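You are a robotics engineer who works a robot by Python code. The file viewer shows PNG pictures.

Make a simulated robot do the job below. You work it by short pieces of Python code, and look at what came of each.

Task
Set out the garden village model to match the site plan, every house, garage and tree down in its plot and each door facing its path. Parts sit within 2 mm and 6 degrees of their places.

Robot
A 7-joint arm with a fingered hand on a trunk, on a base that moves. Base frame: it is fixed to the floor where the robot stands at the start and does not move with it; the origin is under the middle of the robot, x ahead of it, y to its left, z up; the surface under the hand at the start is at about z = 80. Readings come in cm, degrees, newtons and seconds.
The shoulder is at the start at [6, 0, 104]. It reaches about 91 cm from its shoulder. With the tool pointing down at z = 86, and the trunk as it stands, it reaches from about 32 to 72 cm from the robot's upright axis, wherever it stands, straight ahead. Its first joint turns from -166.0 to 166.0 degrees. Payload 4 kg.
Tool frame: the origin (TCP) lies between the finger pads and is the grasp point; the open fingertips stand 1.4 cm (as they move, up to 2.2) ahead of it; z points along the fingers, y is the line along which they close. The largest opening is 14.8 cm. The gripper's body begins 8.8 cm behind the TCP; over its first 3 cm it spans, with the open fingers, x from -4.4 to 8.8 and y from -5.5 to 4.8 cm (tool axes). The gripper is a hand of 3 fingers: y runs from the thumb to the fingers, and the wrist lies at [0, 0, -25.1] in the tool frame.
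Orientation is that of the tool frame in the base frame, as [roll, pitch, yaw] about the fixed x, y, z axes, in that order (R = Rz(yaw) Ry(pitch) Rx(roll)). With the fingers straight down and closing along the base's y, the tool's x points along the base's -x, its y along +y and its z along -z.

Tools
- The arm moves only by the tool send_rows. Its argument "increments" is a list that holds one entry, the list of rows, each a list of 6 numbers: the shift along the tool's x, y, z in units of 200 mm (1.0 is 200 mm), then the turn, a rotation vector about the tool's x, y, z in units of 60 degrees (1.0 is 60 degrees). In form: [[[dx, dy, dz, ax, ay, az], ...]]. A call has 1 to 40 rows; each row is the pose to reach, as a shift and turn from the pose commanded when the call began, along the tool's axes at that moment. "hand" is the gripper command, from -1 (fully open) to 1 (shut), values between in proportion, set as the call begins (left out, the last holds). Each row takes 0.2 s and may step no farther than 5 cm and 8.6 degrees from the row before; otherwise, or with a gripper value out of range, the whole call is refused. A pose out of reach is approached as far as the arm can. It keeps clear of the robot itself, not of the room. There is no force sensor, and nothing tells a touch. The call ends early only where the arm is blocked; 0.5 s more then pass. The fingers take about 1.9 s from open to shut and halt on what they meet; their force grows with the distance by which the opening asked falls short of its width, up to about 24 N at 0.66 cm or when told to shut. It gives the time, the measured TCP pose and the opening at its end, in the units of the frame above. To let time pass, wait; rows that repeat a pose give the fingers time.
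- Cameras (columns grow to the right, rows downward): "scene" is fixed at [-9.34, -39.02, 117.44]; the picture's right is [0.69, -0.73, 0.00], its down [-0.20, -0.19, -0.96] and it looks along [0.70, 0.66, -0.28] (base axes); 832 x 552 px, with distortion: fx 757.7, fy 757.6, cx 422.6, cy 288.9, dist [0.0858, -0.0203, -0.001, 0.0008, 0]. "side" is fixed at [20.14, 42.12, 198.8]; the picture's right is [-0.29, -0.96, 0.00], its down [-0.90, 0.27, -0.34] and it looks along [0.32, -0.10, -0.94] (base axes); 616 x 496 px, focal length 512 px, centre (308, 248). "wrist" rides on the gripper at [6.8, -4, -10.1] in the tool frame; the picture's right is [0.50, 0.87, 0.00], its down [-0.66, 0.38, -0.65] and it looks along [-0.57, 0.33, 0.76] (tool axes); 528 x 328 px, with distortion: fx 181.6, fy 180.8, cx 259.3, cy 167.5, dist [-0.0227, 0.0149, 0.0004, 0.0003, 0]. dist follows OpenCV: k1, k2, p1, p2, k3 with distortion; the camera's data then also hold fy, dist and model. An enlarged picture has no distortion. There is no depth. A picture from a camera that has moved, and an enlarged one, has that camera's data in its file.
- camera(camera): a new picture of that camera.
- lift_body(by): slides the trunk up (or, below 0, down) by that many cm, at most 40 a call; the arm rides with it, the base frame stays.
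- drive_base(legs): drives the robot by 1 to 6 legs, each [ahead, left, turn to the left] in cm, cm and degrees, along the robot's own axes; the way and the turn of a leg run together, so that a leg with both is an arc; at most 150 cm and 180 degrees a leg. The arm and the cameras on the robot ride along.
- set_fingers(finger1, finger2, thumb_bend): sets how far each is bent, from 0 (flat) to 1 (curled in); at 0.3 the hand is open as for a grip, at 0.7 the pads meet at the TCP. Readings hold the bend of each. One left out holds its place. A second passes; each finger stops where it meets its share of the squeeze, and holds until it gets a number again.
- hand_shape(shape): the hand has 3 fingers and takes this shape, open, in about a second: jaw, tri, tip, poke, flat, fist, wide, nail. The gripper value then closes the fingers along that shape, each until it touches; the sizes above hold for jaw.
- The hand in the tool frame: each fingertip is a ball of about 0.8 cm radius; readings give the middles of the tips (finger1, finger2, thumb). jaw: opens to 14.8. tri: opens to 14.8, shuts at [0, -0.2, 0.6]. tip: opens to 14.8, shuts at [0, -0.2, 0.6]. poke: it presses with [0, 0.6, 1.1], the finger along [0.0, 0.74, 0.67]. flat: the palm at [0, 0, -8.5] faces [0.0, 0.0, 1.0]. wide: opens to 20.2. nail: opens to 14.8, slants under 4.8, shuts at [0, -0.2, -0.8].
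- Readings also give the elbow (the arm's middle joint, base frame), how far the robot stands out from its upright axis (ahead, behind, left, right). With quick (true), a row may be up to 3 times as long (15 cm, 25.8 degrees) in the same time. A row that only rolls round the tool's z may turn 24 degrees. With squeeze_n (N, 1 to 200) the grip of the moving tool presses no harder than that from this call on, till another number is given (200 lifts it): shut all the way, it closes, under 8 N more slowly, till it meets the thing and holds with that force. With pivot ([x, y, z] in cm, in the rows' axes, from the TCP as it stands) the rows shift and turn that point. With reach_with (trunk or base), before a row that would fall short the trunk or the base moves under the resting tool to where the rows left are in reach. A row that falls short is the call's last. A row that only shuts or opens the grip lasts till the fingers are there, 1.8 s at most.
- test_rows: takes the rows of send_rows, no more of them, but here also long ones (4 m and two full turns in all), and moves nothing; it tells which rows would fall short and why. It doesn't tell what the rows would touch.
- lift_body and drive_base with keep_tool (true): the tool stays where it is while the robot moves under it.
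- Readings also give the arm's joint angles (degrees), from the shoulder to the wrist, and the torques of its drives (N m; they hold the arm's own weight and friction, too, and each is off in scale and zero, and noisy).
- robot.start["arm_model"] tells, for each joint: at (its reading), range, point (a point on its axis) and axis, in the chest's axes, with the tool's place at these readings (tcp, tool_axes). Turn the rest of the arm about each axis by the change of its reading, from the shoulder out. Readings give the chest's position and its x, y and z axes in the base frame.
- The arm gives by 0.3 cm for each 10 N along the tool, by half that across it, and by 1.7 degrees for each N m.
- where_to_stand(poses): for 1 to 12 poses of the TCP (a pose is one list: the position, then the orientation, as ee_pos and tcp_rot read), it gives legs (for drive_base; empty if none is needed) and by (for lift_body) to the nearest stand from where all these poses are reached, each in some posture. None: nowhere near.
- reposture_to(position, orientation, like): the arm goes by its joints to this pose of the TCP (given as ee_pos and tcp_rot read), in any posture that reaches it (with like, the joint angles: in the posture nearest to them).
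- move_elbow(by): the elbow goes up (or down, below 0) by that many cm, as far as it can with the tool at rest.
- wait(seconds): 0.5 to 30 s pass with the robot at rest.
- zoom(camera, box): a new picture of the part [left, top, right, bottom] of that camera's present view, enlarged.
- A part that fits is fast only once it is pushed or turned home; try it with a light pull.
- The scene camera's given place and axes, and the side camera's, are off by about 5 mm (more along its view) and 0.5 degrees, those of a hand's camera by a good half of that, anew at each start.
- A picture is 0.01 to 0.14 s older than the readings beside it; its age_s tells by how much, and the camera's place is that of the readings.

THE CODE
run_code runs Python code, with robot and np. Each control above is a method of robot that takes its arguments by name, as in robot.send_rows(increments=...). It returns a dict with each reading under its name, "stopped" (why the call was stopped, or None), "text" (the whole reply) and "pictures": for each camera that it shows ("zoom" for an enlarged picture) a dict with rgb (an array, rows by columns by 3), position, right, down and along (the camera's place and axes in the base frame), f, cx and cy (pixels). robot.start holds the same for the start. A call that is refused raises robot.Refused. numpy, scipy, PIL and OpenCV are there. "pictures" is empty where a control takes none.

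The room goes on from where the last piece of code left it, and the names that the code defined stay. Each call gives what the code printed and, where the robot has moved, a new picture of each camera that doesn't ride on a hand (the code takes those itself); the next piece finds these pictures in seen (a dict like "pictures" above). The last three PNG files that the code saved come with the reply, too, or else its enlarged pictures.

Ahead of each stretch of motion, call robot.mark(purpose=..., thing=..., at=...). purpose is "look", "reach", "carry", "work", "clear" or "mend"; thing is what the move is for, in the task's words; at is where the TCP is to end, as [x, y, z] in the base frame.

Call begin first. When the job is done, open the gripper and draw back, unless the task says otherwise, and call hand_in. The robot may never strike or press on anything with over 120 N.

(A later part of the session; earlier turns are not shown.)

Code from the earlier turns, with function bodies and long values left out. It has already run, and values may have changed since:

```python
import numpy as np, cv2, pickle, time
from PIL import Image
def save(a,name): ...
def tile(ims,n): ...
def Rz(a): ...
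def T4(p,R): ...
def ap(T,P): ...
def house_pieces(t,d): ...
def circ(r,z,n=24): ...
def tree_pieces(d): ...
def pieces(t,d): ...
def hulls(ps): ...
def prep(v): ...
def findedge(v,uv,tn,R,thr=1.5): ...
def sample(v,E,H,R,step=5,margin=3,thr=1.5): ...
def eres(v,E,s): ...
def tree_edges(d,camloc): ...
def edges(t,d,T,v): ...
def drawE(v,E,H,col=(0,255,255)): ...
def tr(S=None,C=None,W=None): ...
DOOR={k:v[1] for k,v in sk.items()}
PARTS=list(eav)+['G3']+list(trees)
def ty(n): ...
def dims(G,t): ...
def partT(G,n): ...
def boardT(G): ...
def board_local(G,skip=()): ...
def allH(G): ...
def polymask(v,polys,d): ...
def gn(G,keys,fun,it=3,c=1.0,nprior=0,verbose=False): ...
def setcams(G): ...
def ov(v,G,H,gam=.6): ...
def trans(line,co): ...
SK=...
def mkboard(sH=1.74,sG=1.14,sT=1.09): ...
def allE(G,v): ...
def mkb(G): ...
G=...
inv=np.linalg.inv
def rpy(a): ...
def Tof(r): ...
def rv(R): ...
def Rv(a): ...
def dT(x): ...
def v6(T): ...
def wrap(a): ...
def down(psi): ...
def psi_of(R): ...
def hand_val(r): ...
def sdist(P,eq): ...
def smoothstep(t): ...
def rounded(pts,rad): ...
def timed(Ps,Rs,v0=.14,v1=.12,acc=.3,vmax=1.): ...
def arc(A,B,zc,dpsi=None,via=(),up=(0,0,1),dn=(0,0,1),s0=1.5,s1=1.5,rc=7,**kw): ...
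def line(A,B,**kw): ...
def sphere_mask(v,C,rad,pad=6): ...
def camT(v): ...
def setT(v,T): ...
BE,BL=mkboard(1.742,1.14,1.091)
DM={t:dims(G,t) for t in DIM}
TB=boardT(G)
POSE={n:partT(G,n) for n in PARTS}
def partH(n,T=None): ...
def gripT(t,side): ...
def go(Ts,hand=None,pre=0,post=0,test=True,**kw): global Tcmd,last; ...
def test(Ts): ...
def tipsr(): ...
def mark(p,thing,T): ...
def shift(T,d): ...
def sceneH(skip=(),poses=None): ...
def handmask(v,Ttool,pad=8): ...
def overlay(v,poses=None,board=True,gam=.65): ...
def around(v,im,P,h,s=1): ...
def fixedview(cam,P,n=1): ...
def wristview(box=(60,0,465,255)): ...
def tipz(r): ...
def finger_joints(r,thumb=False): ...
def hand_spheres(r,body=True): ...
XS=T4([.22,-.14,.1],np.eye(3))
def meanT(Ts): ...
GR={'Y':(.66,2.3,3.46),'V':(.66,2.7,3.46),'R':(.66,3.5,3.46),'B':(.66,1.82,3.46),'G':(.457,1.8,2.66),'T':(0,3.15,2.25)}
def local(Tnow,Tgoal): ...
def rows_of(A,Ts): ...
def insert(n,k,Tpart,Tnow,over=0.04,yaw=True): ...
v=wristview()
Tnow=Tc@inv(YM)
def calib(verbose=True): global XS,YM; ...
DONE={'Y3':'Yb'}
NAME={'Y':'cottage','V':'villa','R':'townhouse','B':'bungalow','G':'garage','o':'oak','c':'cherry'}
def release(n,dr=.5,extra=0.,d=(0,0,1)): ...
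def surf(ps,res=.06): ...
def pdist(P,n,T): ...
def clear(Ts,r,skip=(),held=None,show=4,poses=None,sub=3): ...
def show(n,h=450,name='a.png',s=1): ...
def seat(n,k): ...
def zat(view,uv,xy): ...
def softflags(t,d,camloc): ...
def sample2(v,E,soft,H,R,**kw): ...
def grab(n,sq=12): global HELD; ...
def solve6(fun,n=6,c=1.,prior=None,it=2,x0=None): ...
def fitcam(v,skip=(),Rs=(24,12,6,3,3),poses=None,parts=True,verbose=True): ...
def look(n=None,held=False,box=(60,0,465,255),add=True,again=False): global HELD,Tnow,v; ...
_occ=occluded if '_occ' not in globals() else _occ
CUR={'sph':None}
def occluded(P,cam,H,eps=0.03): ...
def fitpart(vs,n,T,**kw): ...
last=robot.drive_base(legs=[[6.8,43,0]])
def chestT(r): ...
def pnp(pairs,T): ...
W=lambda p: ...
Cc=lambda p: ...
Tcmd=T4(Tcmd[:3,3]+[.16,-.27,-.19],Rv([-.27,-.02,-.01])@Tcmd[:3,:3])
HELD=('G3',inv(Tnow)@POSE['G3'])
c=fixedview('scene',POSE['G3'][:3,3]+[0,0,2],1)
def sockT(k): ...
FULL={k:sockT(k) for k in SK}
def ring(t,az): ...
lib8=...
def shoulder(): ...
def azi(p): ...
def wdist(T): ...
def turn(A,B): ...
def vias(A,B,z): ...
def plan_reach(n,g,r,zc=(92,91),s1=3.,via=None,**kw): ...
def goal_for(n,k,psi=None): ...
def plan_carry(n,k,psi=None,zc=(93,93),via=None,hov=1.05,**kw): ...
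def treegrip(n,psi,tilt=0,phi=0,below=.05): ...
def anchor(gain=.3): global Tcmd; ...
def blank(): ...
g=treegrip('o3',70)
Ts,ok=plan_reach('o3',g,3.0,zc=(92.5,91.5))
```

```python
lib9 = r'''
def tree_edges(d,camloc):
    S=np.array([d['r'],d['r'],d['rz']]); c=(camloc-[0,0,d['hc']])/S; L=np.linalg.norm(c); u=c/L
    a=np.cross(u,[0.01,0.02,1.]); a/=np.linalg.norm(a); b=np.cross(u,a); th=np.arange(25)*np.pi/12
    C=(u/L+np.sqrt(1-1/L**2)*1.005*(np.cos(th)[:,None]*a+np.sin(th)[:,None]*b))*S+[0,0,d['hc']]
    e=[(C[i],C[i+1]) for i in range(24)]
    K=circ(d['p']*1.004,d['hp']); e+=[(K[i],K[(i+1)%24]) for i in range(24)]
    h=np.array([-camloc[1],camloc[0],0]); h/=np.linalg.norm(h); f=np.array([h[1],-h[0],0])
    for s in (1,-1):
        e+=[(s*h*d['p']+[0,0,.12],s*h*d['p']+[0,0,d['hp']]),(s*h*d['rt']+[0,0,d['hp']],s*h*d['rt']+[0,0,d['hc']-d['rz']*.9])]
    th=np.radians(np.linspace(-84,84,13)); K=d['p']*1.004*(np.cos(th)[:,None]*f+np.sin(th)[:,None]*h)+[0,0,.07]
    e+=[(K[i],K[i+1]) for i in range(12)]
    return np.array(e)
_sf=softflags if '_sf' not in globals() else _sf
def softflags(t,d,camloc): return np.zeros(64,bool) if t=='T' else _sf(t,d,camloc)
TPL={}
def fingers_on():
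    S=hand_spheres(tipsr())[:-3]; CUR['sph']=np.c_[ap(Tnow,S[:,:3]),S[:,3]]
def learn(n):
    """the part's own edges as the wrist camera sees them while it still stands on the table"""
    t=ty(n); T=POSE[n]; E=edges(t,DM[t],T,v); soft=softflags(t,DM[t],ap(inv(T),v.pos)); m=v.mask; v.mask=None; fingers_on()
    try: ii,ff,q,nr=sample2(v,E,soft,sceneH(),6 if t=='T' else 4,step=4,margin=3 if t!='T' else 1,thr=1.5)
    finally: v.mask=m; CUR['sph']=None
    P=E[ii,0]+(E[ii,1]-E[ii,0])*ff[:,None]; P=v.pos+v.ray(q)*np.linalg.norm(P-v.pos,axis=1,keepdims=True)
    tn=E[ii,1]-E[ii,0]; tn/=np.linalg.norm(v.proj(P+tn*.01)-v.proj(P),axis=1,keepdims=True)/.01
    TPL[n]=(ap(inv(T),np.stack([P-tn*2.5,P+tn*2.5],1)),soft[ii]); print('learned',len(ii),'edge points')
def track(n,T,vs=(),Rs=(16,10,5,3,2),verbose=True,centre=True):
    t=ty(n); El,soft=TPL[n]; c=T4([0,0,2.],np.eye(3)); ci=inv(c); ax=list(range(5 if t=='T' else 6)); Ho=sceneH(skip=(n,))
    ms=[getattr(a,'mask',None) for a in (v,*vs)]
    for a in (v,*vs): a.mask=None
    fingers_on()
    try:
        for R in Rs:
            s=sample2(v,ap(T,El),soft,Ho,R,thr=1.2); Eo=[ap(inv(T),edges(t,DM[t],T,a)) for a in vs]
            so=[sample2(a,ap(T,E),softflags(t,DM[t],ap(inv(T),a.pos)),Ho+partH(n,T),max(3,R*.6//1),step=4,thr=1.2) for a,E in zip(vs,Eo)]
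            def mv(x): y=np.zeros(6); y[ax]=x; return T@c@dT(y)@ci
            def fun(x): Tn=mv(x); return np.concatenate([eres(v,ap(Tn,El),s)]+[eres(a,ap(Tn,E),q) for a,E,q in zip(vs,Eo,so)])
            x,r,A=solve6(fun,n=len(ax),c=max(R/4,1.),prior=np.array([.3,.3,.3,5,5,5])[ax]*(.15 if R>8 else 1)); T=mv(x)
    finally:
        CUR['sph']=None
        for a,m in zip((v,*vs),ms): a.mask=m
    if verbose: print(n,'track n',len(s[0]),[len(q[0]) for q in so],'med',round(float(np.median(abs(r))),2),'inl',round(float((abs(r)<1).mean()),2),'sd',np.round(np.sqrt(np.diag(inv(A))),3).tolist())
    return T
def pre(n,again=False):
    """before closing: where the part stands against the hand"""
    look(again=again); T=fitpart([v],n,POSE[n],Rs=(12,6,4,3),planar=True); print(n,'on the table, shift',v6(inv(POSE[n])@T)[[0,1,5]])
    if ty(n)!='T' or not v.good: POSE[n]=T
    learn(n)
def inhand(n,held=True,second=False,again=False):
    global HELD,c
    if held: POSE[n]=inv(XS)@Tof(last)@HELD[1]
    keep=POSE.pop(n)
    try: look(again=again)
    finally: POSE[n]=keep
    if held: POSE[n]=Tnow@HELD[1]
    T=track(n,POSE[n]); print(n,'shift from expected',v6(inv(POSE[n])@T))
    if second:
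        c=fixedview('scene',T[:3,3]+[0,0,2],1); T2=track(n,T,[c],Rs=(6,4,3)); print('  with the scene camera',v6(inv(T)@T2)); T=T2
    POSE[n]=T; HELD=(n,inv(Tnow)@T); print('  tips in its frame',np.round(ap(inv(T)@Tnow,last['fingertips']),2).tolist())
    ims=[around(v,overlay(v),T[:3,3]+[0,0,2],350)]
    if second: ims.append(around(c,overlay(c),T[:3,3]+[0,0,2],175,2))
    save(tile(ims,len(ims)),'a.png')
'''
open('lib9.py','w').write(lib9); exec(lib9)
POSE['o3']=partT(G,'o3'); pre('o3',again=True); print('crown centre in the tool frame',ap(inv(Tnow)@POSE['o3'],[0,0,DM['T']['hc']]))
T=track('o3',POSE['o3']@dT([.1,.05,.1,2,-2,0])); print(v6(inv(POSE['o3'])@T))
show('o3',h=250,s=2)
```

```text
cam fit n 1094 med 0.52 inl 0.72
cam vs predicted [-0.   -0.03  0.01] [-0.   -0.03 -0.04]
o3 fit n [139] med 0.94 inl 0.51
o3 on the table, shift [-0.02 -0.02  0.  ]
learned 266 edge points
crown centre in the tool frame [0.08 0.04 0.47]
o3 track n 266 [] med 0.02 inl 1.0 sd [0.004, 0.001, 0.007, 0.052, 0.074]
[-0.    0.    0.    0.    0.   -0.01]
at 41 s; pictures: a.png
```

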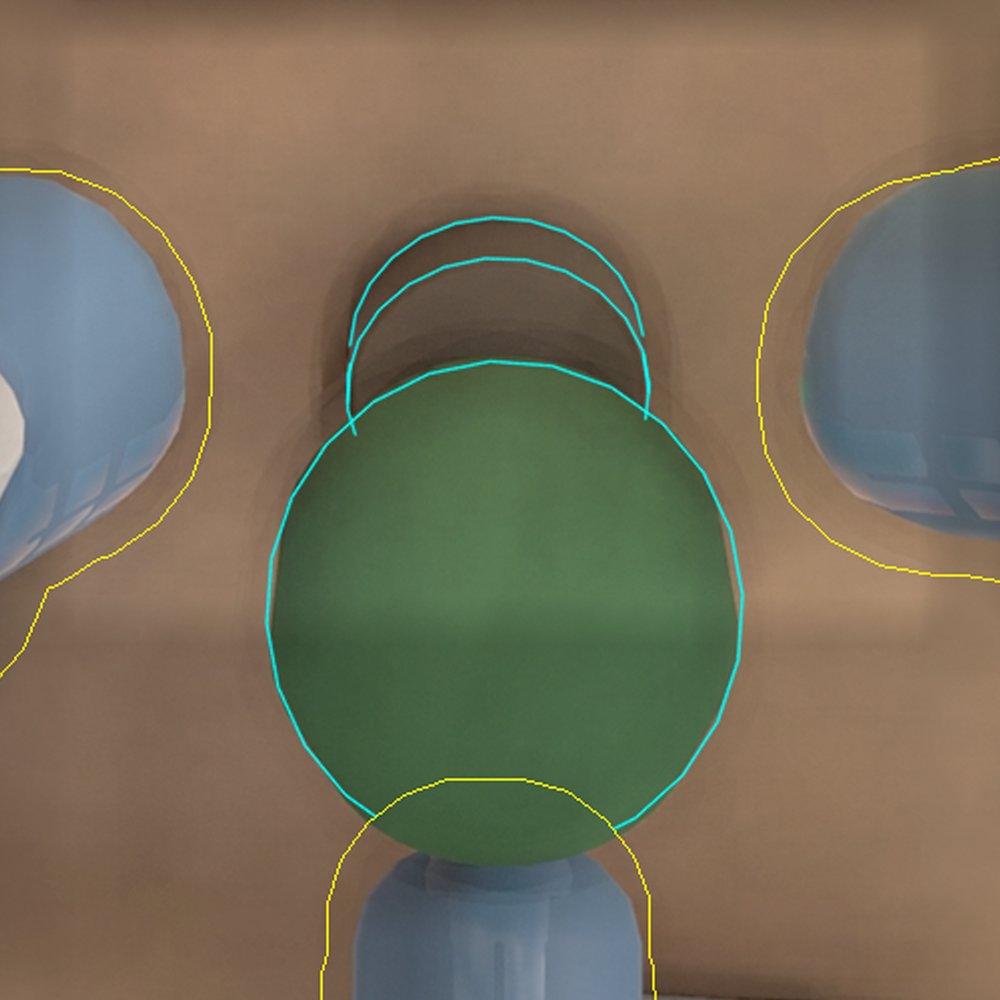

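```python
def grab(n,sq,second=False):
    go([Tcmd],hand=1,squeeze_n=sq); inhand(n,held=False,second=second)
grab('o3',5,second=True); print('crown centre in the tool frame',ap(HELD[1],[0,0,DM['T']['hc']]),last['fingertips'])
```

```text
rows 1 t 42.2 stopped None pos [70.03, 22.84, 83.62] err [ 0.04 -0.02 -0.07] [ 0.24 -0.01 -0.12] tips r [2.08, 2.07, 1.92] q [15.5, 56.6, -8.7, 59.6, 8.4, 64.3, -93.6]
cam fit n 975 med 0.5 inl 0.75
cam vs predicted [-0.02 -0.02  0.03] [-0.01 -0.03 -0.05]
o3 track n 212 [] med 0.13 inl 0.96 sd [0.005, 0.002, 0.008, 0.062, 0.091]
o3 shift from expected [ 0.06  0.11  0.03  0.39 -0.03 -0.  ]
o3 track n 215 [59] med 0.16 inl 0.86 sd [0.003, 0.002, 0.005, 0.06, 0.075]
  with the scene camera [ 0.   -0.   -0.   -0.03  0.   -0.  ]
  tips in its frame [[-1.36, 1.44, 3.14], [2.04, 0.09, 3.17], [-0.69, -1.94, 3.13]]
crown centre in the tool frame [0.04 0.13 0.47] [[1.81, 1.02, 0.54], [-1.85, 0.92, 0.51], [0.01, -1.92, 0.55]]
at 42 s; pictures: scene, side, a.png
```

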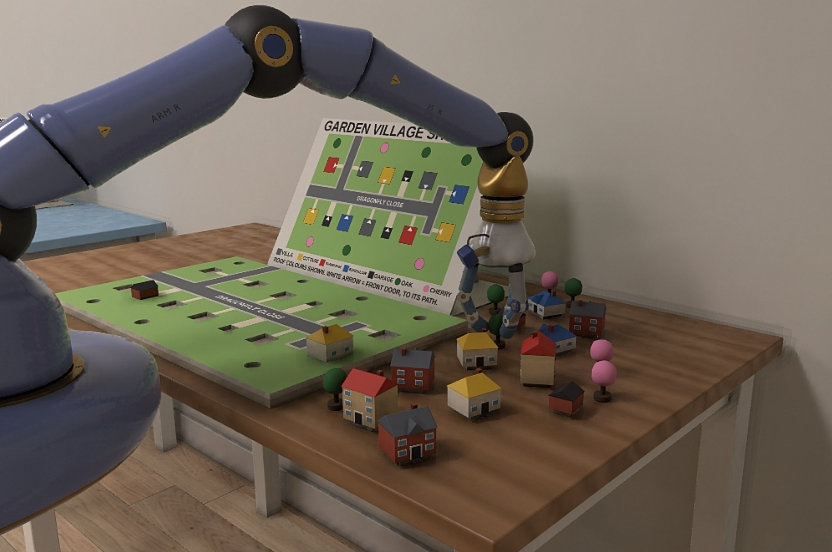

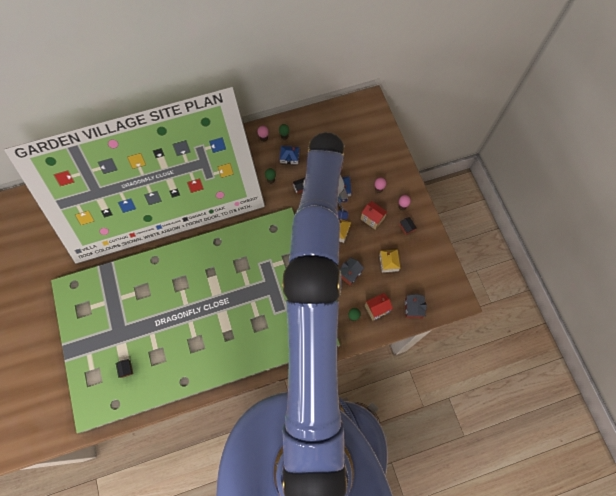

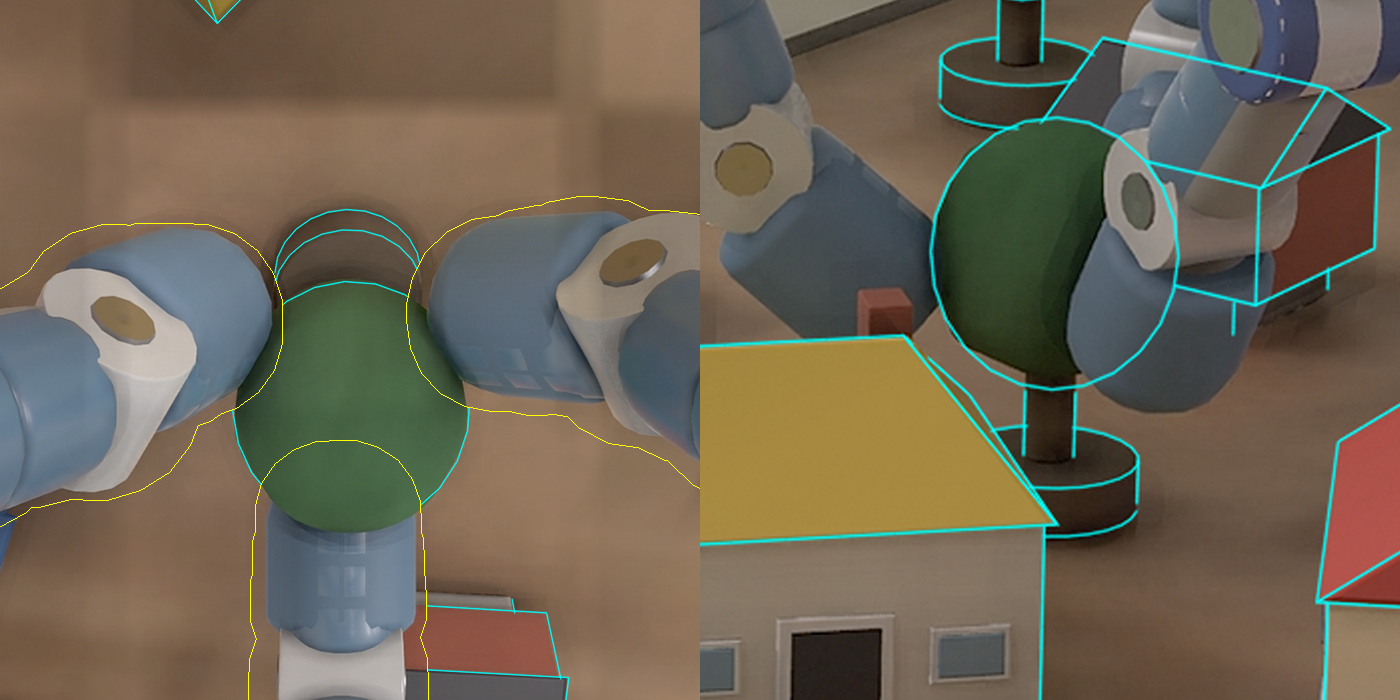

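```python
Ts,ok,goal=plan_carry('o3','od',psi=60,zc=(93.5,93)); assert ok
mark('carry','oak',goal); go(Ts); anchor()
inhand('o3',second=True); seat('o3','od'); print('crown centre in the tool frame',ap(HELD[1],[0,0,DM['T']['hc']]),last['fingertips'])
```

```text
carry o3 od rows 21 turn -10 wrist 34.4 [('Y1', (2.27, 0.0)), ('G1', (2.35, 0.0)), ('B2', (2.47, 0.0)), ('Y1*', (3.23, 0.0)), ('B2*', (3.29, 0.0)), ('G1*', (3.5, 0.0))] every row is in reach
  at release [('board', (1.37, 0.0)), ('G3', (5.05, 0.0)), ('Y3', (14.34, 0.0)), ('Y2', (25.89, 0.0))]
rows 21 t 46.8 stopped None pos [38.3, 64.9, 85.89] err [-0.13 -0.01  0.02] [-0.08 -0.04 -0.06] tips r [1.97, 2.07, 1.83] q [-33.9, 15.3, 7.1, 130.4, -3.4, 34.5, -16.2]
cam fit n 1367 med 0.16 inl 0.98
cam vs predicted [ 0.08 -0.09 -0.05] [0.08 0.04 0.  ]
o3 track n 182 [] med 0.33 inl 0.89 sd [0.006, 0.002, 0.008, 0.078, 0.104]
o3 shift from expected [-0.25  0.05  0.02  0.73  5.46 -0.01]
o3 track n 188 [64] med 0.46 inl 0.71 sd [0.004, 0.002, 0.005, 0.08, 0.091]
  with the scene camera [-0.   -0.    0.   -0.01 -0.06  0.  ]
  tips in its frame [[-1.31, 1.38, 3.06], [1.98, 0.08, 3.35], [-0.75, -1.85, 3.15]]
o3 in socket od [-0.3   0.02  1.04  1.74  5.16 -0.  ]
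crown centre in the tool frame [-0.01  0.16  0.46] [[1.7, 1.0, 0.47], [-1.85, 0.92, 0.51], [0.06, -1.83, 0.48]]
at 47 s; pictures: scene, side, a.png
```

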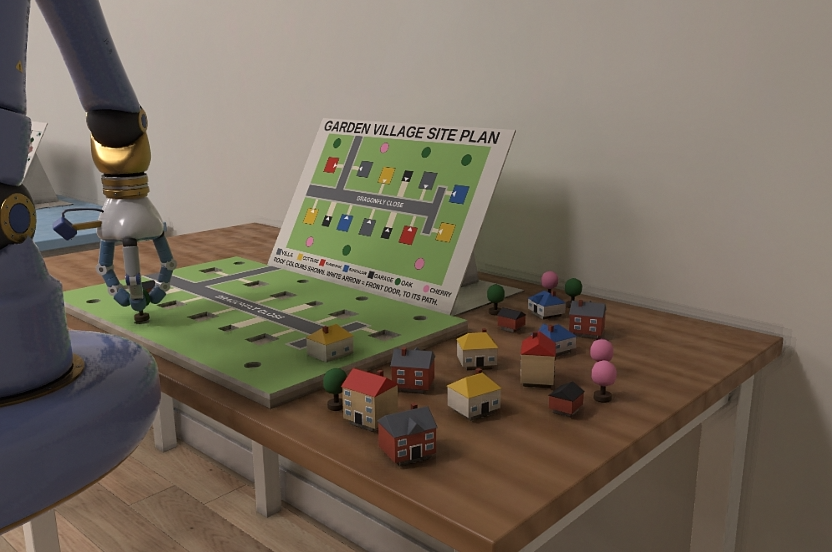

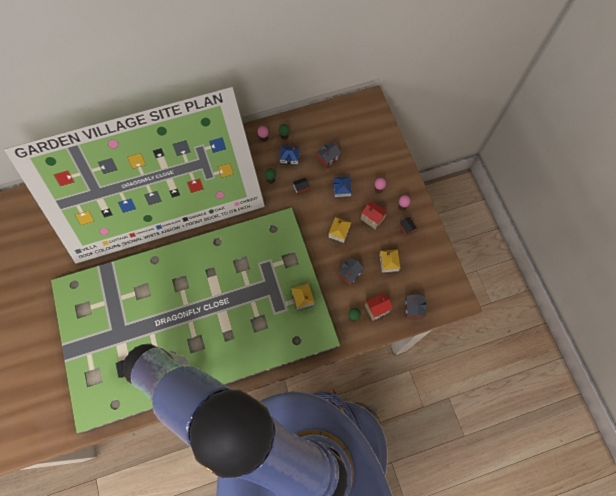

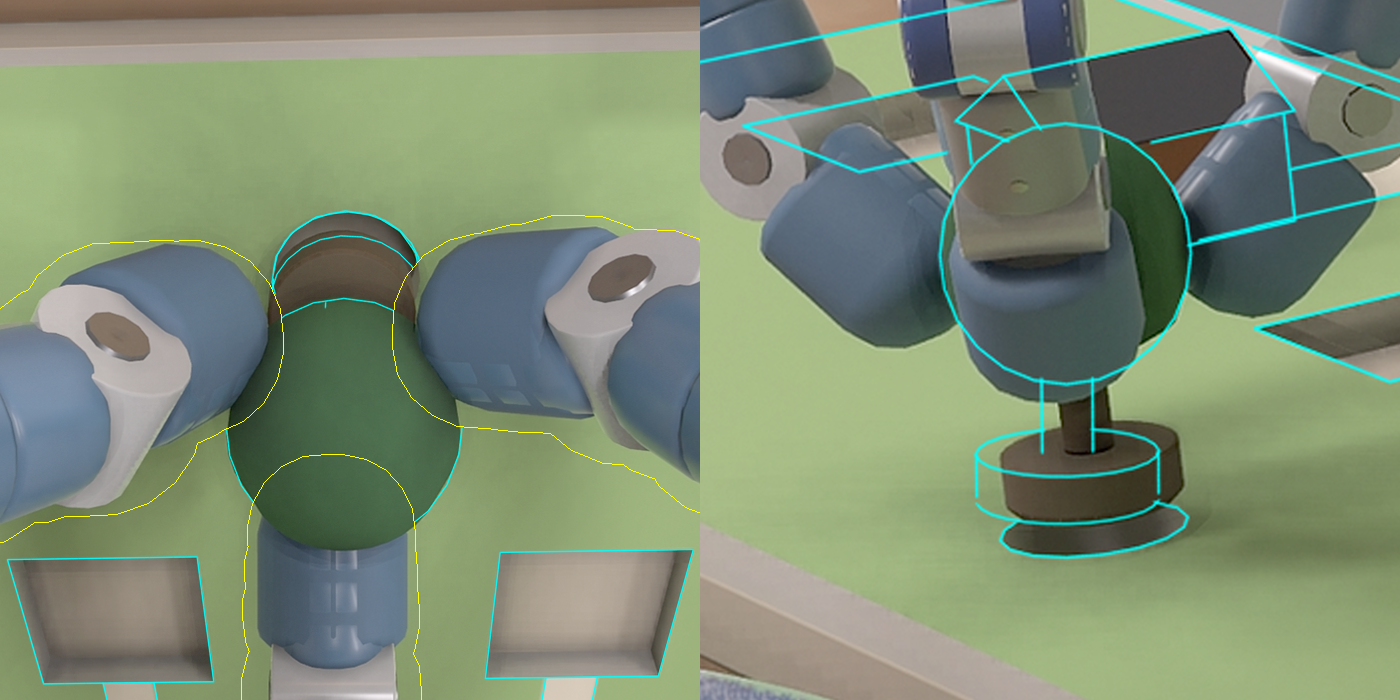

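```python
lib10 = r'''
def boardlines(a,n,T):
    """pixels of the board's own edges that the part does not hide"""
    m=np.zeros(a.rgb.shape[:2],np.uint8); E=ap(TB,BE); E=E[np.linalg.norm(E.mean(1)-T[:3,3],axis=1)<9]
    if len(E)==0: return m>0
    P=(E[:,None,0]+(E[:,1]-E[:,0])[:,None]*np.linspace(0,1,150)[None,:,None]).reshape(-1,3)
    P=P[~_occ(P,a.pos,partH(n,T),-.03)]; uv=np.round(a.proj(P)).astype(int); k=(uv>=0).all(1)&(uv<m.shape[::-1]).all(1)
    m[uv[k,1],uv[k,0]]=1
    return cv2.dilate(m,np.ones((5,5)))>0
def drop(s,m):
    q=np.round(s[2]).astype(int); k=~m[q[:,1].clip(0,m.shape[0]-1),q[:,0].clip(0,m.shape[1]-1)]; return tuple(a[k] for a in s)
def track1(n,T,vs,Rs,bl):
    t=ty(n); El,soft=TPL[n]; c=T4([0,0,2. if t!='T' else 3.2],np.eye(3)); ci=inv(c); ax=list(range(5 if t=='T' else 6)); Ho=sceneH(skip=(n,))
    for R in Rs:
        s=drop(sample2(v,ap(T,El),soft,Ho,R,thr=1.2),bl[0]); Eo=[ap(inv(T),edges(t,DM[t],T,a)) for a in vs]
        so=[drop(sample2(a,ap(T,E),softflags(t,DM[t],ap(inv(T),a.pos)),Ho+partH(n,T),max(3,R*.7//1),step=3,margin=1 if t=='T' else 3,thr=1.2),b) for a,E,b in zip(vs,Eo,bl[1:])]
        def mv(x): y=np.zeros(6); y[ax]=x; return T@c@dT(y)@ci
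        def fun(x): Tn=mv(x); return np.concatenate([eres(v,ap(Tn,El),s)]+[eres(a,ap(Tn,E),q) for a,E,q in zip(vs,Eo,so)])
        x,r,A=solve6(fun,n=len(ax),c=max(R/4,1.),prior=np.array([.3,.3,.3,5,5,5])[ax]*(.15 if R>8 else 1)); T=mv(x)
    return T,float(np.exp(-.5*(r/.7)**2).sum()),r,s,so,A
def track(n,T,vs=(),Rs=None,verbose=True):
    ms=[getattr(a,'mask',None) for a in (v,*vs)]; bl=[boardlines(a,n,T) for a in (v,*vs)]
    for a in (v,*vs): a.mask=None
    fingers_on()
    try: out=[track1(n,T,vs,R,bl) for R in ([Rs] if Rs else [(5,4,3,2),(9,6,4,3,2),(18,12,6,4,3,2)])]
    finally:
        CUR['sph']=None
        for a,m in zip((v,*vs),ms): a.mask=m
    T,sc,r,s,so,A=max(out,key=lambda o:o[1])
    if verbose: print(n,'track n',len(s[0]),[len(q[0]) for q in so],'scores',[round(o[1]) for o in out],'med',round(float(np.median(abs(r))),2),'inl',round(float((abs(r)<1).mean()),2))
    return T
'''
open('lib10.py','w').write(lib10); exec(lib10)
HELD=('o3',inv(Tnow)@POSE['o3']@inv(dT([-0.25,0.05,0.02,0.73,5.46,0])))
inhand('o3',second=True,again=True); seat('o3','od'); print('crown centre in the tool frame',ap(HELD[1],[0,0,DM['T']['hc']]))
```

```text
cam fit n 1366 med 0.16 inl 0.98
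cam vs predicted [ 0.08 -0.09 -0.05] [0.08 0.04 0.  ]
o3 track n 194 [] scores [165, 165, 142] med 0.19 inl 0.92
o3 shift from expected [ 0.07  0.03  0.04  0.53 -0.64 -0.  ]
o3 track n 193 [132] scores [231] med 0.32 inl 0.78
  with the scene camera [ 0.01 -0.   -0.01 -0.03  0.   -0.  ]
  tips in its frame [[-1.3, 1.38, 3.19], [2.0, 0.08, 3.12], [-0.74, -1.84, 3.2]]
o3 in socket od [ 0.02 -0.07  1.04  0.35 -0.77  0.  ]
crown centre in the tool frame [0.   0.15 0.44]
at 47 s; pictures: a.png
```

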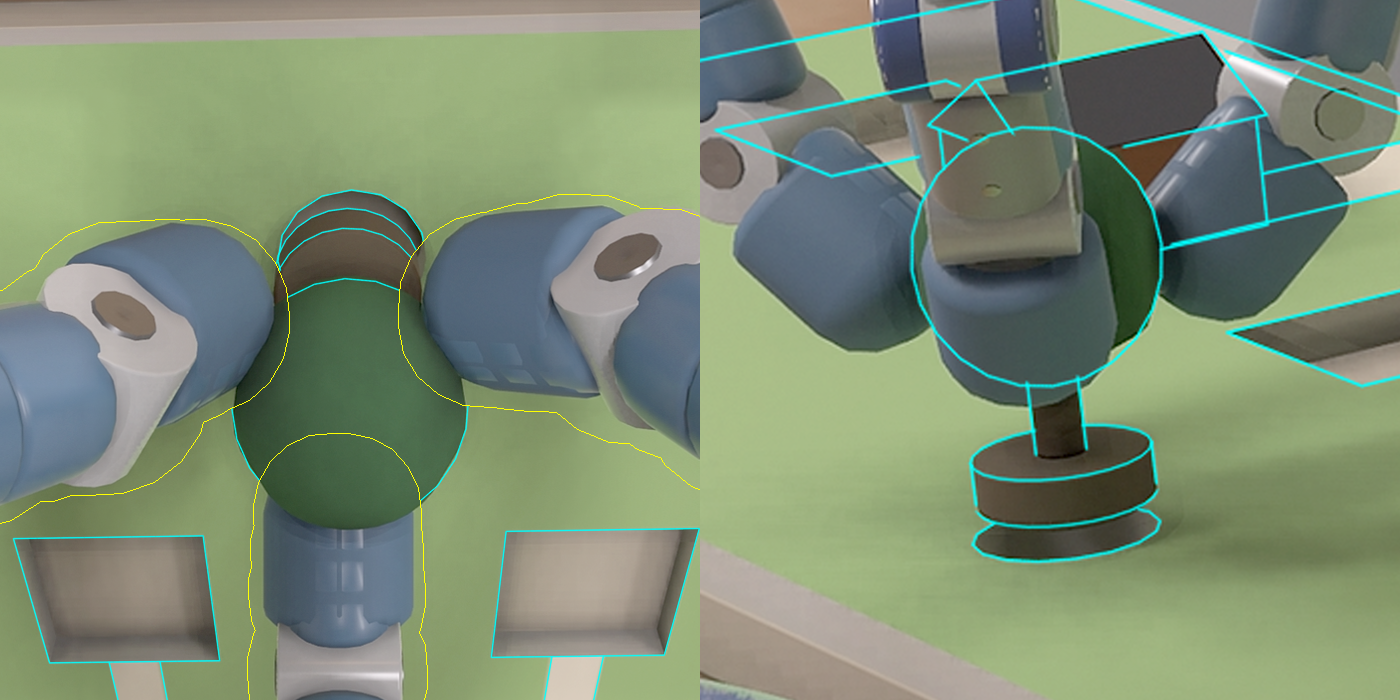

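```python
def put(n,k,second=False,dr=.55,d=(0,0,1),extra=0.,over=.03):
    insert(n,k,POSE[n],Tnow,over=over)
    inhand(n,second=second); x=seat(n,k)
    if x[2]<.15 and np.hypot(*x[:2])<.15 and np.hypot(*x[3:5])<2.5:
        DONE[n]=k; release(n,dr=dr,d=d,extra=extra); anchor(); return True
    print('NOT SEATED'); return False
def check(n):
    k=DONE[n]; T=POSE[n]; look(); S=sockT(k)
    POSE[n]=fitpart([v],n,T4(S[:3,3],S[:3,:3] if ty(n)!='T' else np.eye(3)),Rs=(6,4,3,3)); seat(n,k); im=around(v,overlay(v),S[:3,3]+[0,0,2],300); save(im,'b.png'); POSE[n]=S
if put('o3','od',second=True): check('o3')
```

```text
correction [ 0.02  0.09 -1.07] [-0.36  0.77 -0.  ]
rows 5 t 48.1 stopped None pos [38.54, 65.08, 84.77] err [ 0.12  0.09 -0.04] [0.27 0.15 0.06] tips r [1.97, 2.07, 1.83] q [-36.4, 17.3, 4.2, 129.8, -1.6, 33.9, -18.1]
cam fit n 1243 med 0.21 inl 0.98
cam vs predicted [-0.11 -0.08  0.04] [-0.06 -0.01 -0.1 ]
o3 track n 148 [] scores [130, 128, 128] med 0.15 inl 0.93
o3 shift from expected [-0.03  0.02  0.    0.38  0.56 -0.  ]
o3 track n 153 [76] scores [180] med 0.27 inl 0.86
  with the scene camera [ 0.03 -0.01 -0.01 -0.19 -0.39  0.  ]
  tips in its frame [[-1.31, 1.38, 3.18], [2.0, 0.08, 3.13], [-0.75, -1.84, 3.21]]
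o3 in socket od [ 0.03  0.08  0.02  0.42  0.26 -0.  ]
release clearances [('o3', (0.45, 0.3)), ('board', (1.32, 0.0)), ('G3', (4.97, 0.0)), ('Y3', (14.4, 0.0))]
rows 5 t 50.5 stopped None pos [38.36, 65.12, 87.84] err [-0.06  0.13  0.03] [0.32 0.24 0.06] tips r [2.84, 2.78, 2.81] q [-35.9, 12.9, 4.6, 128.6, -1.0, 39.4, -18.5]
cam fit n 1356 med 0.16 inl 0.97
cam vs predicted [-0.02 -0.12 -0.1 ] [-0.11 -0.08 -0.1 ]
o3 fit n [114] med 0.58 inl 0.65
o3 in socket od [-0.11 -0.02  0.1  -1.35  1.44  0.  ]
at 51 s; pictures: scene, side, a.png, b.png
```

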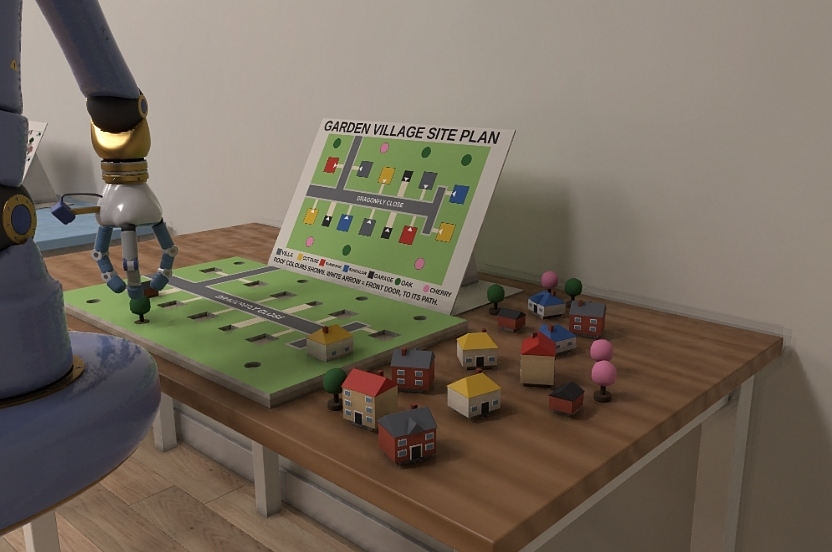

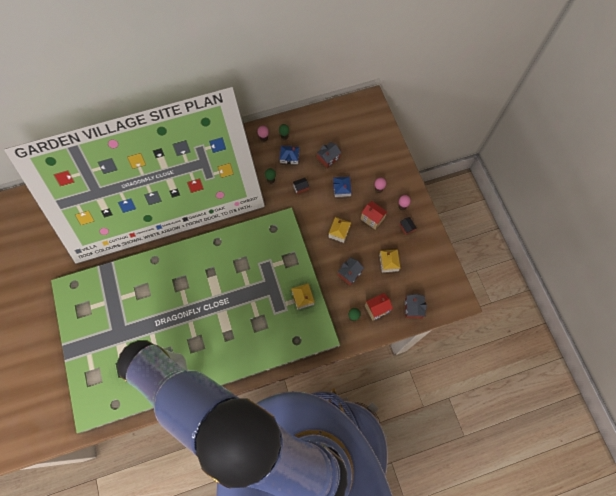

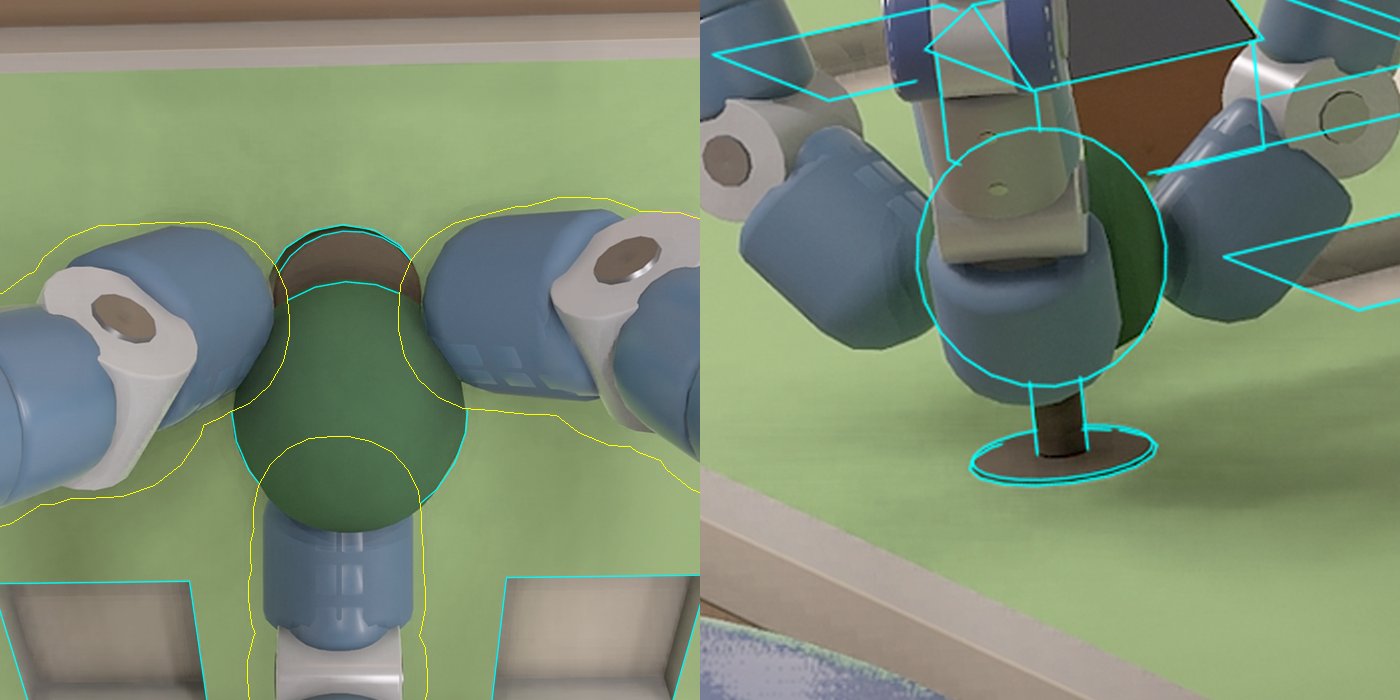

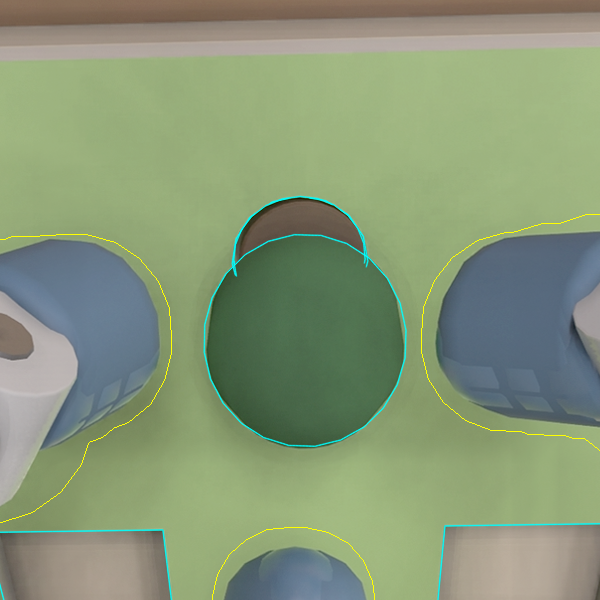

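```python
calib()
def bestpsi(n,tilt,phi,r=3.0,rng=range(-180,180,10),top=8):
    o=[]
    for p in rng:
        g=treegrip(n,p,tilt,phi); k=clear([g,shift(g,-g[:3,2]*3)],r,skip=(n,'table'),show=1)[0]; o.append((p,k[0],k[1][0]))
    print('wrist',round(wdist(XS@g),1),'az',round(azi(g[:3,3])),sorted(sorted(o,key=lambda a:-a[2])[:top]))
print(psi_of(Tcmd[:3,:3])[0]); bestpsi('c3',6,-38,top=12)
```

```text
change [ 0.    0.02 -0.    0.01  0.01 -0.01 -0.01 -0.    0.   -0.   -0.02  0.02] rms [0.06 0.06 0.04 0.06 0.06 0.05]
59.96317080451259
wrist 63.1 az -38 [(-170, 'G2', 1.07), (-100, 'G2', 0.62), (-90, 'G2', 1.17), (-80, 'R1', 0.87), (-70, 'R1', 0.71), (-60, 'R1', 0.96), (-50, 'G2', 1.24), (-40, 'G2', 0.68), (20, 'G2', 0.67), (30, 'R1', 0.7), (70, 'G2', 1.07), (150, 'R1', 0.7)]
at 51 s; pictures: none, as the robot has not moved
```

```python
def fetch(n,g,r,sq,tol=.3,zc=(92.5,91.5),**kw):
    Ts,ok=plan_reach(n,g,r,zc=zc,**kw); assert ok
    cl=[a for a in clear([inv(XS)@T for T in Ts],r,skip=('table',n),show=1)]; assert cl[0][1][0]>.4,cl
    rel=inv(POSE[n])@g
    mark('reach',NAME[n[0]],XS@g); go(Ts,hand=hand_val(r)); anchor(); assert last['stopped'] is None
    pre(n); e=v6(inv(POSE[n]@rel)@Tnow); print('tool against the grip pose',e); assert np.linalg.norm(e[:3])<tol
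    grab(n,sq)
def bring(n,k,second=True,**kw):
    Ts,ok,goal=plan_carry(n,k,**kw); assert ok
    cl=clear([inv(XS)@T for T in Ts],np.mean(tipsr()),held=HELD,skip=('table','board'),show=1); assert cl[0][1][0]>.5,cl
    mark('carry',NAME[n[0]],goal); go(Ts); anchor()
    inhand(n,second=second); seat(n,k)
fetch('c3',treegrip('c3',70,5,-38,below=0),2.95,5)
assert np.linalg.norm(ap(HELD[1],[0,0,3.215])-[0,0,.5])<.35
bring('c3','ca',psi=70,zc=(94,93))
```

```text
reach c3 rows 24 turn 10 wrist 63.5 [('c3', (0.69, 24.0)), ('G2', (1.12, 24.0)), ('R1', (1.16, 24.0)), ('o3', (1.62, 0.0)), ('c2', (1.78, 24.0)), ('Y3', (3.6, 11.3))] every row is in reach
rows 24 t 55.7 stopped None pos [64.74, 3.0, 83.77] err [ 0.   -0.08  0.01] [ 0.01 -0.17 -0.22] tips r [3.01, 2.91, 2.95] q [33.2, 63.3, -12.0, 46.6, 11.9, 65.9, -112.1]
cam fit n 830 med 0.4 inl 0.74
cam vs predicted [0.   0.08 0.03] [ 0.16 -0.02  0.02]
c3 fit n [163] med 0.86 inl 0.58
c3 on the table, shift [-0.  0.  0.]
learned 269 edge points
tool against the grip pose [-0.01  0.02 -0.04 -0.2  -0.11  0.22]
rows 1 t 57.2 stopped None pos [64.74, 2.99, 83.79] err [ 0.   -0.07  0.02] [-0.03 -0.21 -0.15] tips r [1.92, 1.9, 2.04] q [33.2, 63.2, -12.0, 46.6, 11.9, 65.9, -112.1]
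cam fit n 790 med 0.37 inl 0.74
cam vs predicted [0.02 0.08 0.01] [0.16 0.03 0.01]
c3 track n 208 [] scores [195, 195, 195] med 0.14 inl 0.99
c3 shift from expected [-0.06 -0.07  0.08 -1.07  0.72  0.  ]
  tips in its frame [[-1.2, 1.49, 3.09], [1.91, 0.29, 3.42], [-0.65, -1.89, 3.23]]
carry c3 ca rows 24 turn 0 wrist 58.8 [('G2', (1.47, 0.0)), ('R1', (1.67, 0.0)), ('c2', (2.38, 0.0)), ('G2*', (2.73, 0.0)), ('R1*', (3.5, 1.0)), ('foot', (3.99, 24.0))] every row is in reach
  at release [('board', (1.23, 0.0)), ('foot', (3.01, 0.0)), ('sign', (3.15, 0.0)), ('G3', (10.0, 0.0))]
rows 24 t 62.5 stopped None pos [68.35, 65.74, 85.86] err [-0.11  0.01 -0.1 ] [0.08 0.21 0.14] tips r [1.92, 1.9, 2.04] q [-29.5, 50.6, -11.0, 67.8, 5.8, 58.6, -49.9]
cam fit n 901 med 0.38 inl 0.88
cam vs predicted [0.04 0.01 0.03] [ 0.04 -0.05 -0.15]
c3 track n 202 [] scores [175, 173, 173] med 0.2 inl 0.93
c3 shift from expected [ 0.04  0.01 -0.03  0.29 -0.13 -0.  ]
c3 track n 203 [109] scores [230] med 0.32 inl 0.81
  with the scene camera [ 0.01 -0.   -0.01 -0.03  0.09  0.  ]
  tips in its frame [[-1.24, 1.49, 3.13], [1.87, 0.29, 3.47], [-0.69, -1.89, 3.28]]
c3 in socket ca [-0.03  0.03  0.94  0.39  0.11 -0.  ]
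at 62 s; pictures: scene, side, a.png
```

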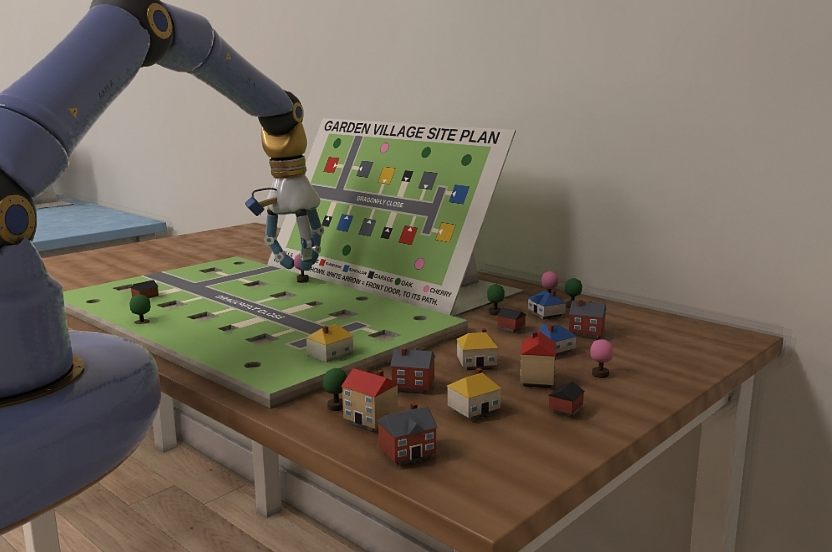

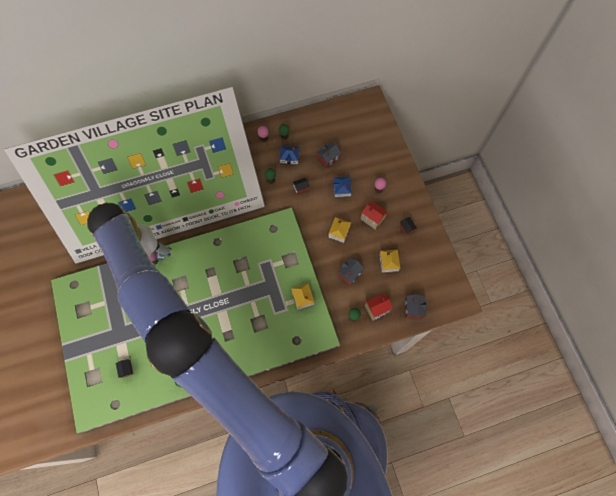

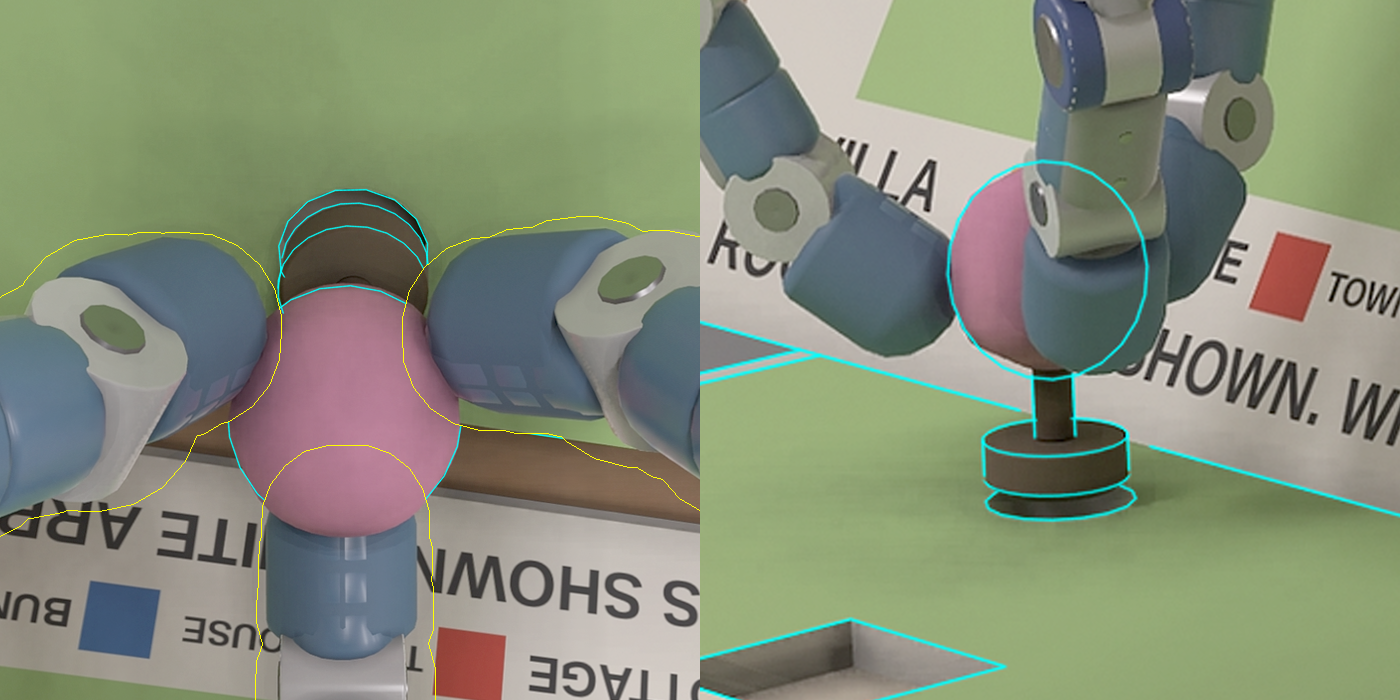

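```python
def put(n,k,second=False,dr=.55,extra=0.,over=.03,d=None):
    insert(n,k,POSE[n],Tnow,over=over)
    inhand(n,second=second); x=seat(n,k)
    if x[2]<.15 and np.hypot(*x[:2])<.15 and np.hypot(*x[3:5])<2.5:
        DONE[n]=k; release(n,dr=dr,d=-Tcmd[:3,2] if d is None else d,extra=extra); anchor()
        look(); T=POSE[n]; S=sockT(k); POSE[n]=S
        if ty(n)!='T': POSE[n]=fitpart([v],n,S,Rs=(6,4,3,3)); seat(n,k); POSE[n]=S
        a=np.array(Image.open('a.png'))[:,:700]; save(tile([cv2.resize(a,(500,500),interpolation=cv2.INTER_AREA),around(v,overlay(v),S[:3,3]+[0,0,2],250)],2),'a.png'); return True
    print('NOT SEATED'); return False
def grip(n,az,odd=0,d=None,T=None,h=None):
    """az: from the odd finger to the other two, in the part's frame; odd 0: the thumb"""
    t=ty(n); R=down(az); d=GR[t][0] if d is None else d
    return (POSE[n] if T is None else T)@T4(R[:,1]*d+[0,0,(h or GR[t][1])+.6],down(az+120*odd))
def options(n,k,azs,r,d=None,rr=None):
    print('psi now',round(psi_of(Tcmd[:3,:3])[0]))
    for az in azs:
        for odd in (0,1,-1):
            g=grip(n,az,odd,d); p=grip(n,az,odd,d,sockT(k)); f=lambda T,r:[(a,b[0]) for a,b in clear([T,shift(T,[0,0,4])],r,skip=(n,'table','board'),show=2) if b[0]<2]
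            print(n,k,az,odd,'q7',round(wrap(azi(g[:3,3])-psi_of(g[:3,:3])[0])),round(wrap(azi(p[:3,3])-psi_of(p[:3,:3])[0])),'turns',round(turn(Tcmd,g)),round(turn(g,p)),'wrist',round(wdist(XS@g),1),round(wdist(XS@p),1),f(g,r),f(p,rr or r-.15))
if put('c3','ca'): options('G2','Gc',(0,180),3.25,d=-.3)
```

```text
correction [ 0.02 -0.   -0.97] [-0.39 -0.12  0.  ]
rows 5 t 63.9 stopped None pos [68.52, 65.79, 84.95] err [ 0.07  0.06 -0.01] [-0.01 -0.1  -0.03] tips r [1.92, 1.91, 2.04] q [-29.8, 51.2, -11.1, 68.3, 5.5, 57.3, -49.6]
cam fit n 876 med 0.37 inl 0.85
cam vs predicted [-0.12 -0.09 -0.  ] [ 0.14 -0.06 -0.02]
c3 track n 137 [] scores [118, 118, 121] med 0.21 inl 0.95
c3 shift from expected [-0.07 -0.07  0.02 -1.29  1.15 -0.04]
  tips in its frame [[-1.24, 1.49, 3.12], [1.88, 0.27, 3.41], [-0.69, -1.89, 3.2]]
c3 in socket ca [-0.06 -0.08  0.03 -1.24  0.91  0.  ]
release clearances [('c3', (0.5, 0.0)), ('board', (1.26, 0.0)), ('foot', (3.06, 0.0)), ('sign', (3.18, 0.0))]
rows 5 t 66.1 stopped None pos [68.15, 65.82, 87.86] err [-0.04 -0.03 -0.1 ] [-0.01 -0.1  -0.03] tips r [2.72, 2.79, 2.7] q [-30.0, 48.5, -11.1, 67.9, 5.0, 60.4, -49.3]
cam fit n 993 med 0.43 inl 0.88
cam vs predicted [-0.03 -0.05 -0.  ] [ 0.15 -0.03 -0.02]
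psi now 70
G2 Gc 0 0 q7 -50 16 turns -60 -9 wrist 60.1 34.3 [('R1', 0.22)] []
G2 Gc 0 1 q7 -170 -104 turns 60 -9 wrist 60.1 34.3 [('R1', 0.22)] []
G2 Gc 0 -1 q7 70 136 turns -180 -9 wrist 60.1 34.3 [('R1', 0.15)] []
G2 Gc 180 0 q7 130 -164 turns -240 351 wrist 60.5 34.8 [('Y2', 1.95)] []
G2 Gc 180 1 q7 10 76 turns -120 -9 wrist 60.5 34.8 [] []
G2 Gc 180 -1 q7 -110 -44 turns 0 -9 wrist 60.5 34.8 [('Y2', 1.95)] []
at 66 s; pictures: scene, side, a.png
```

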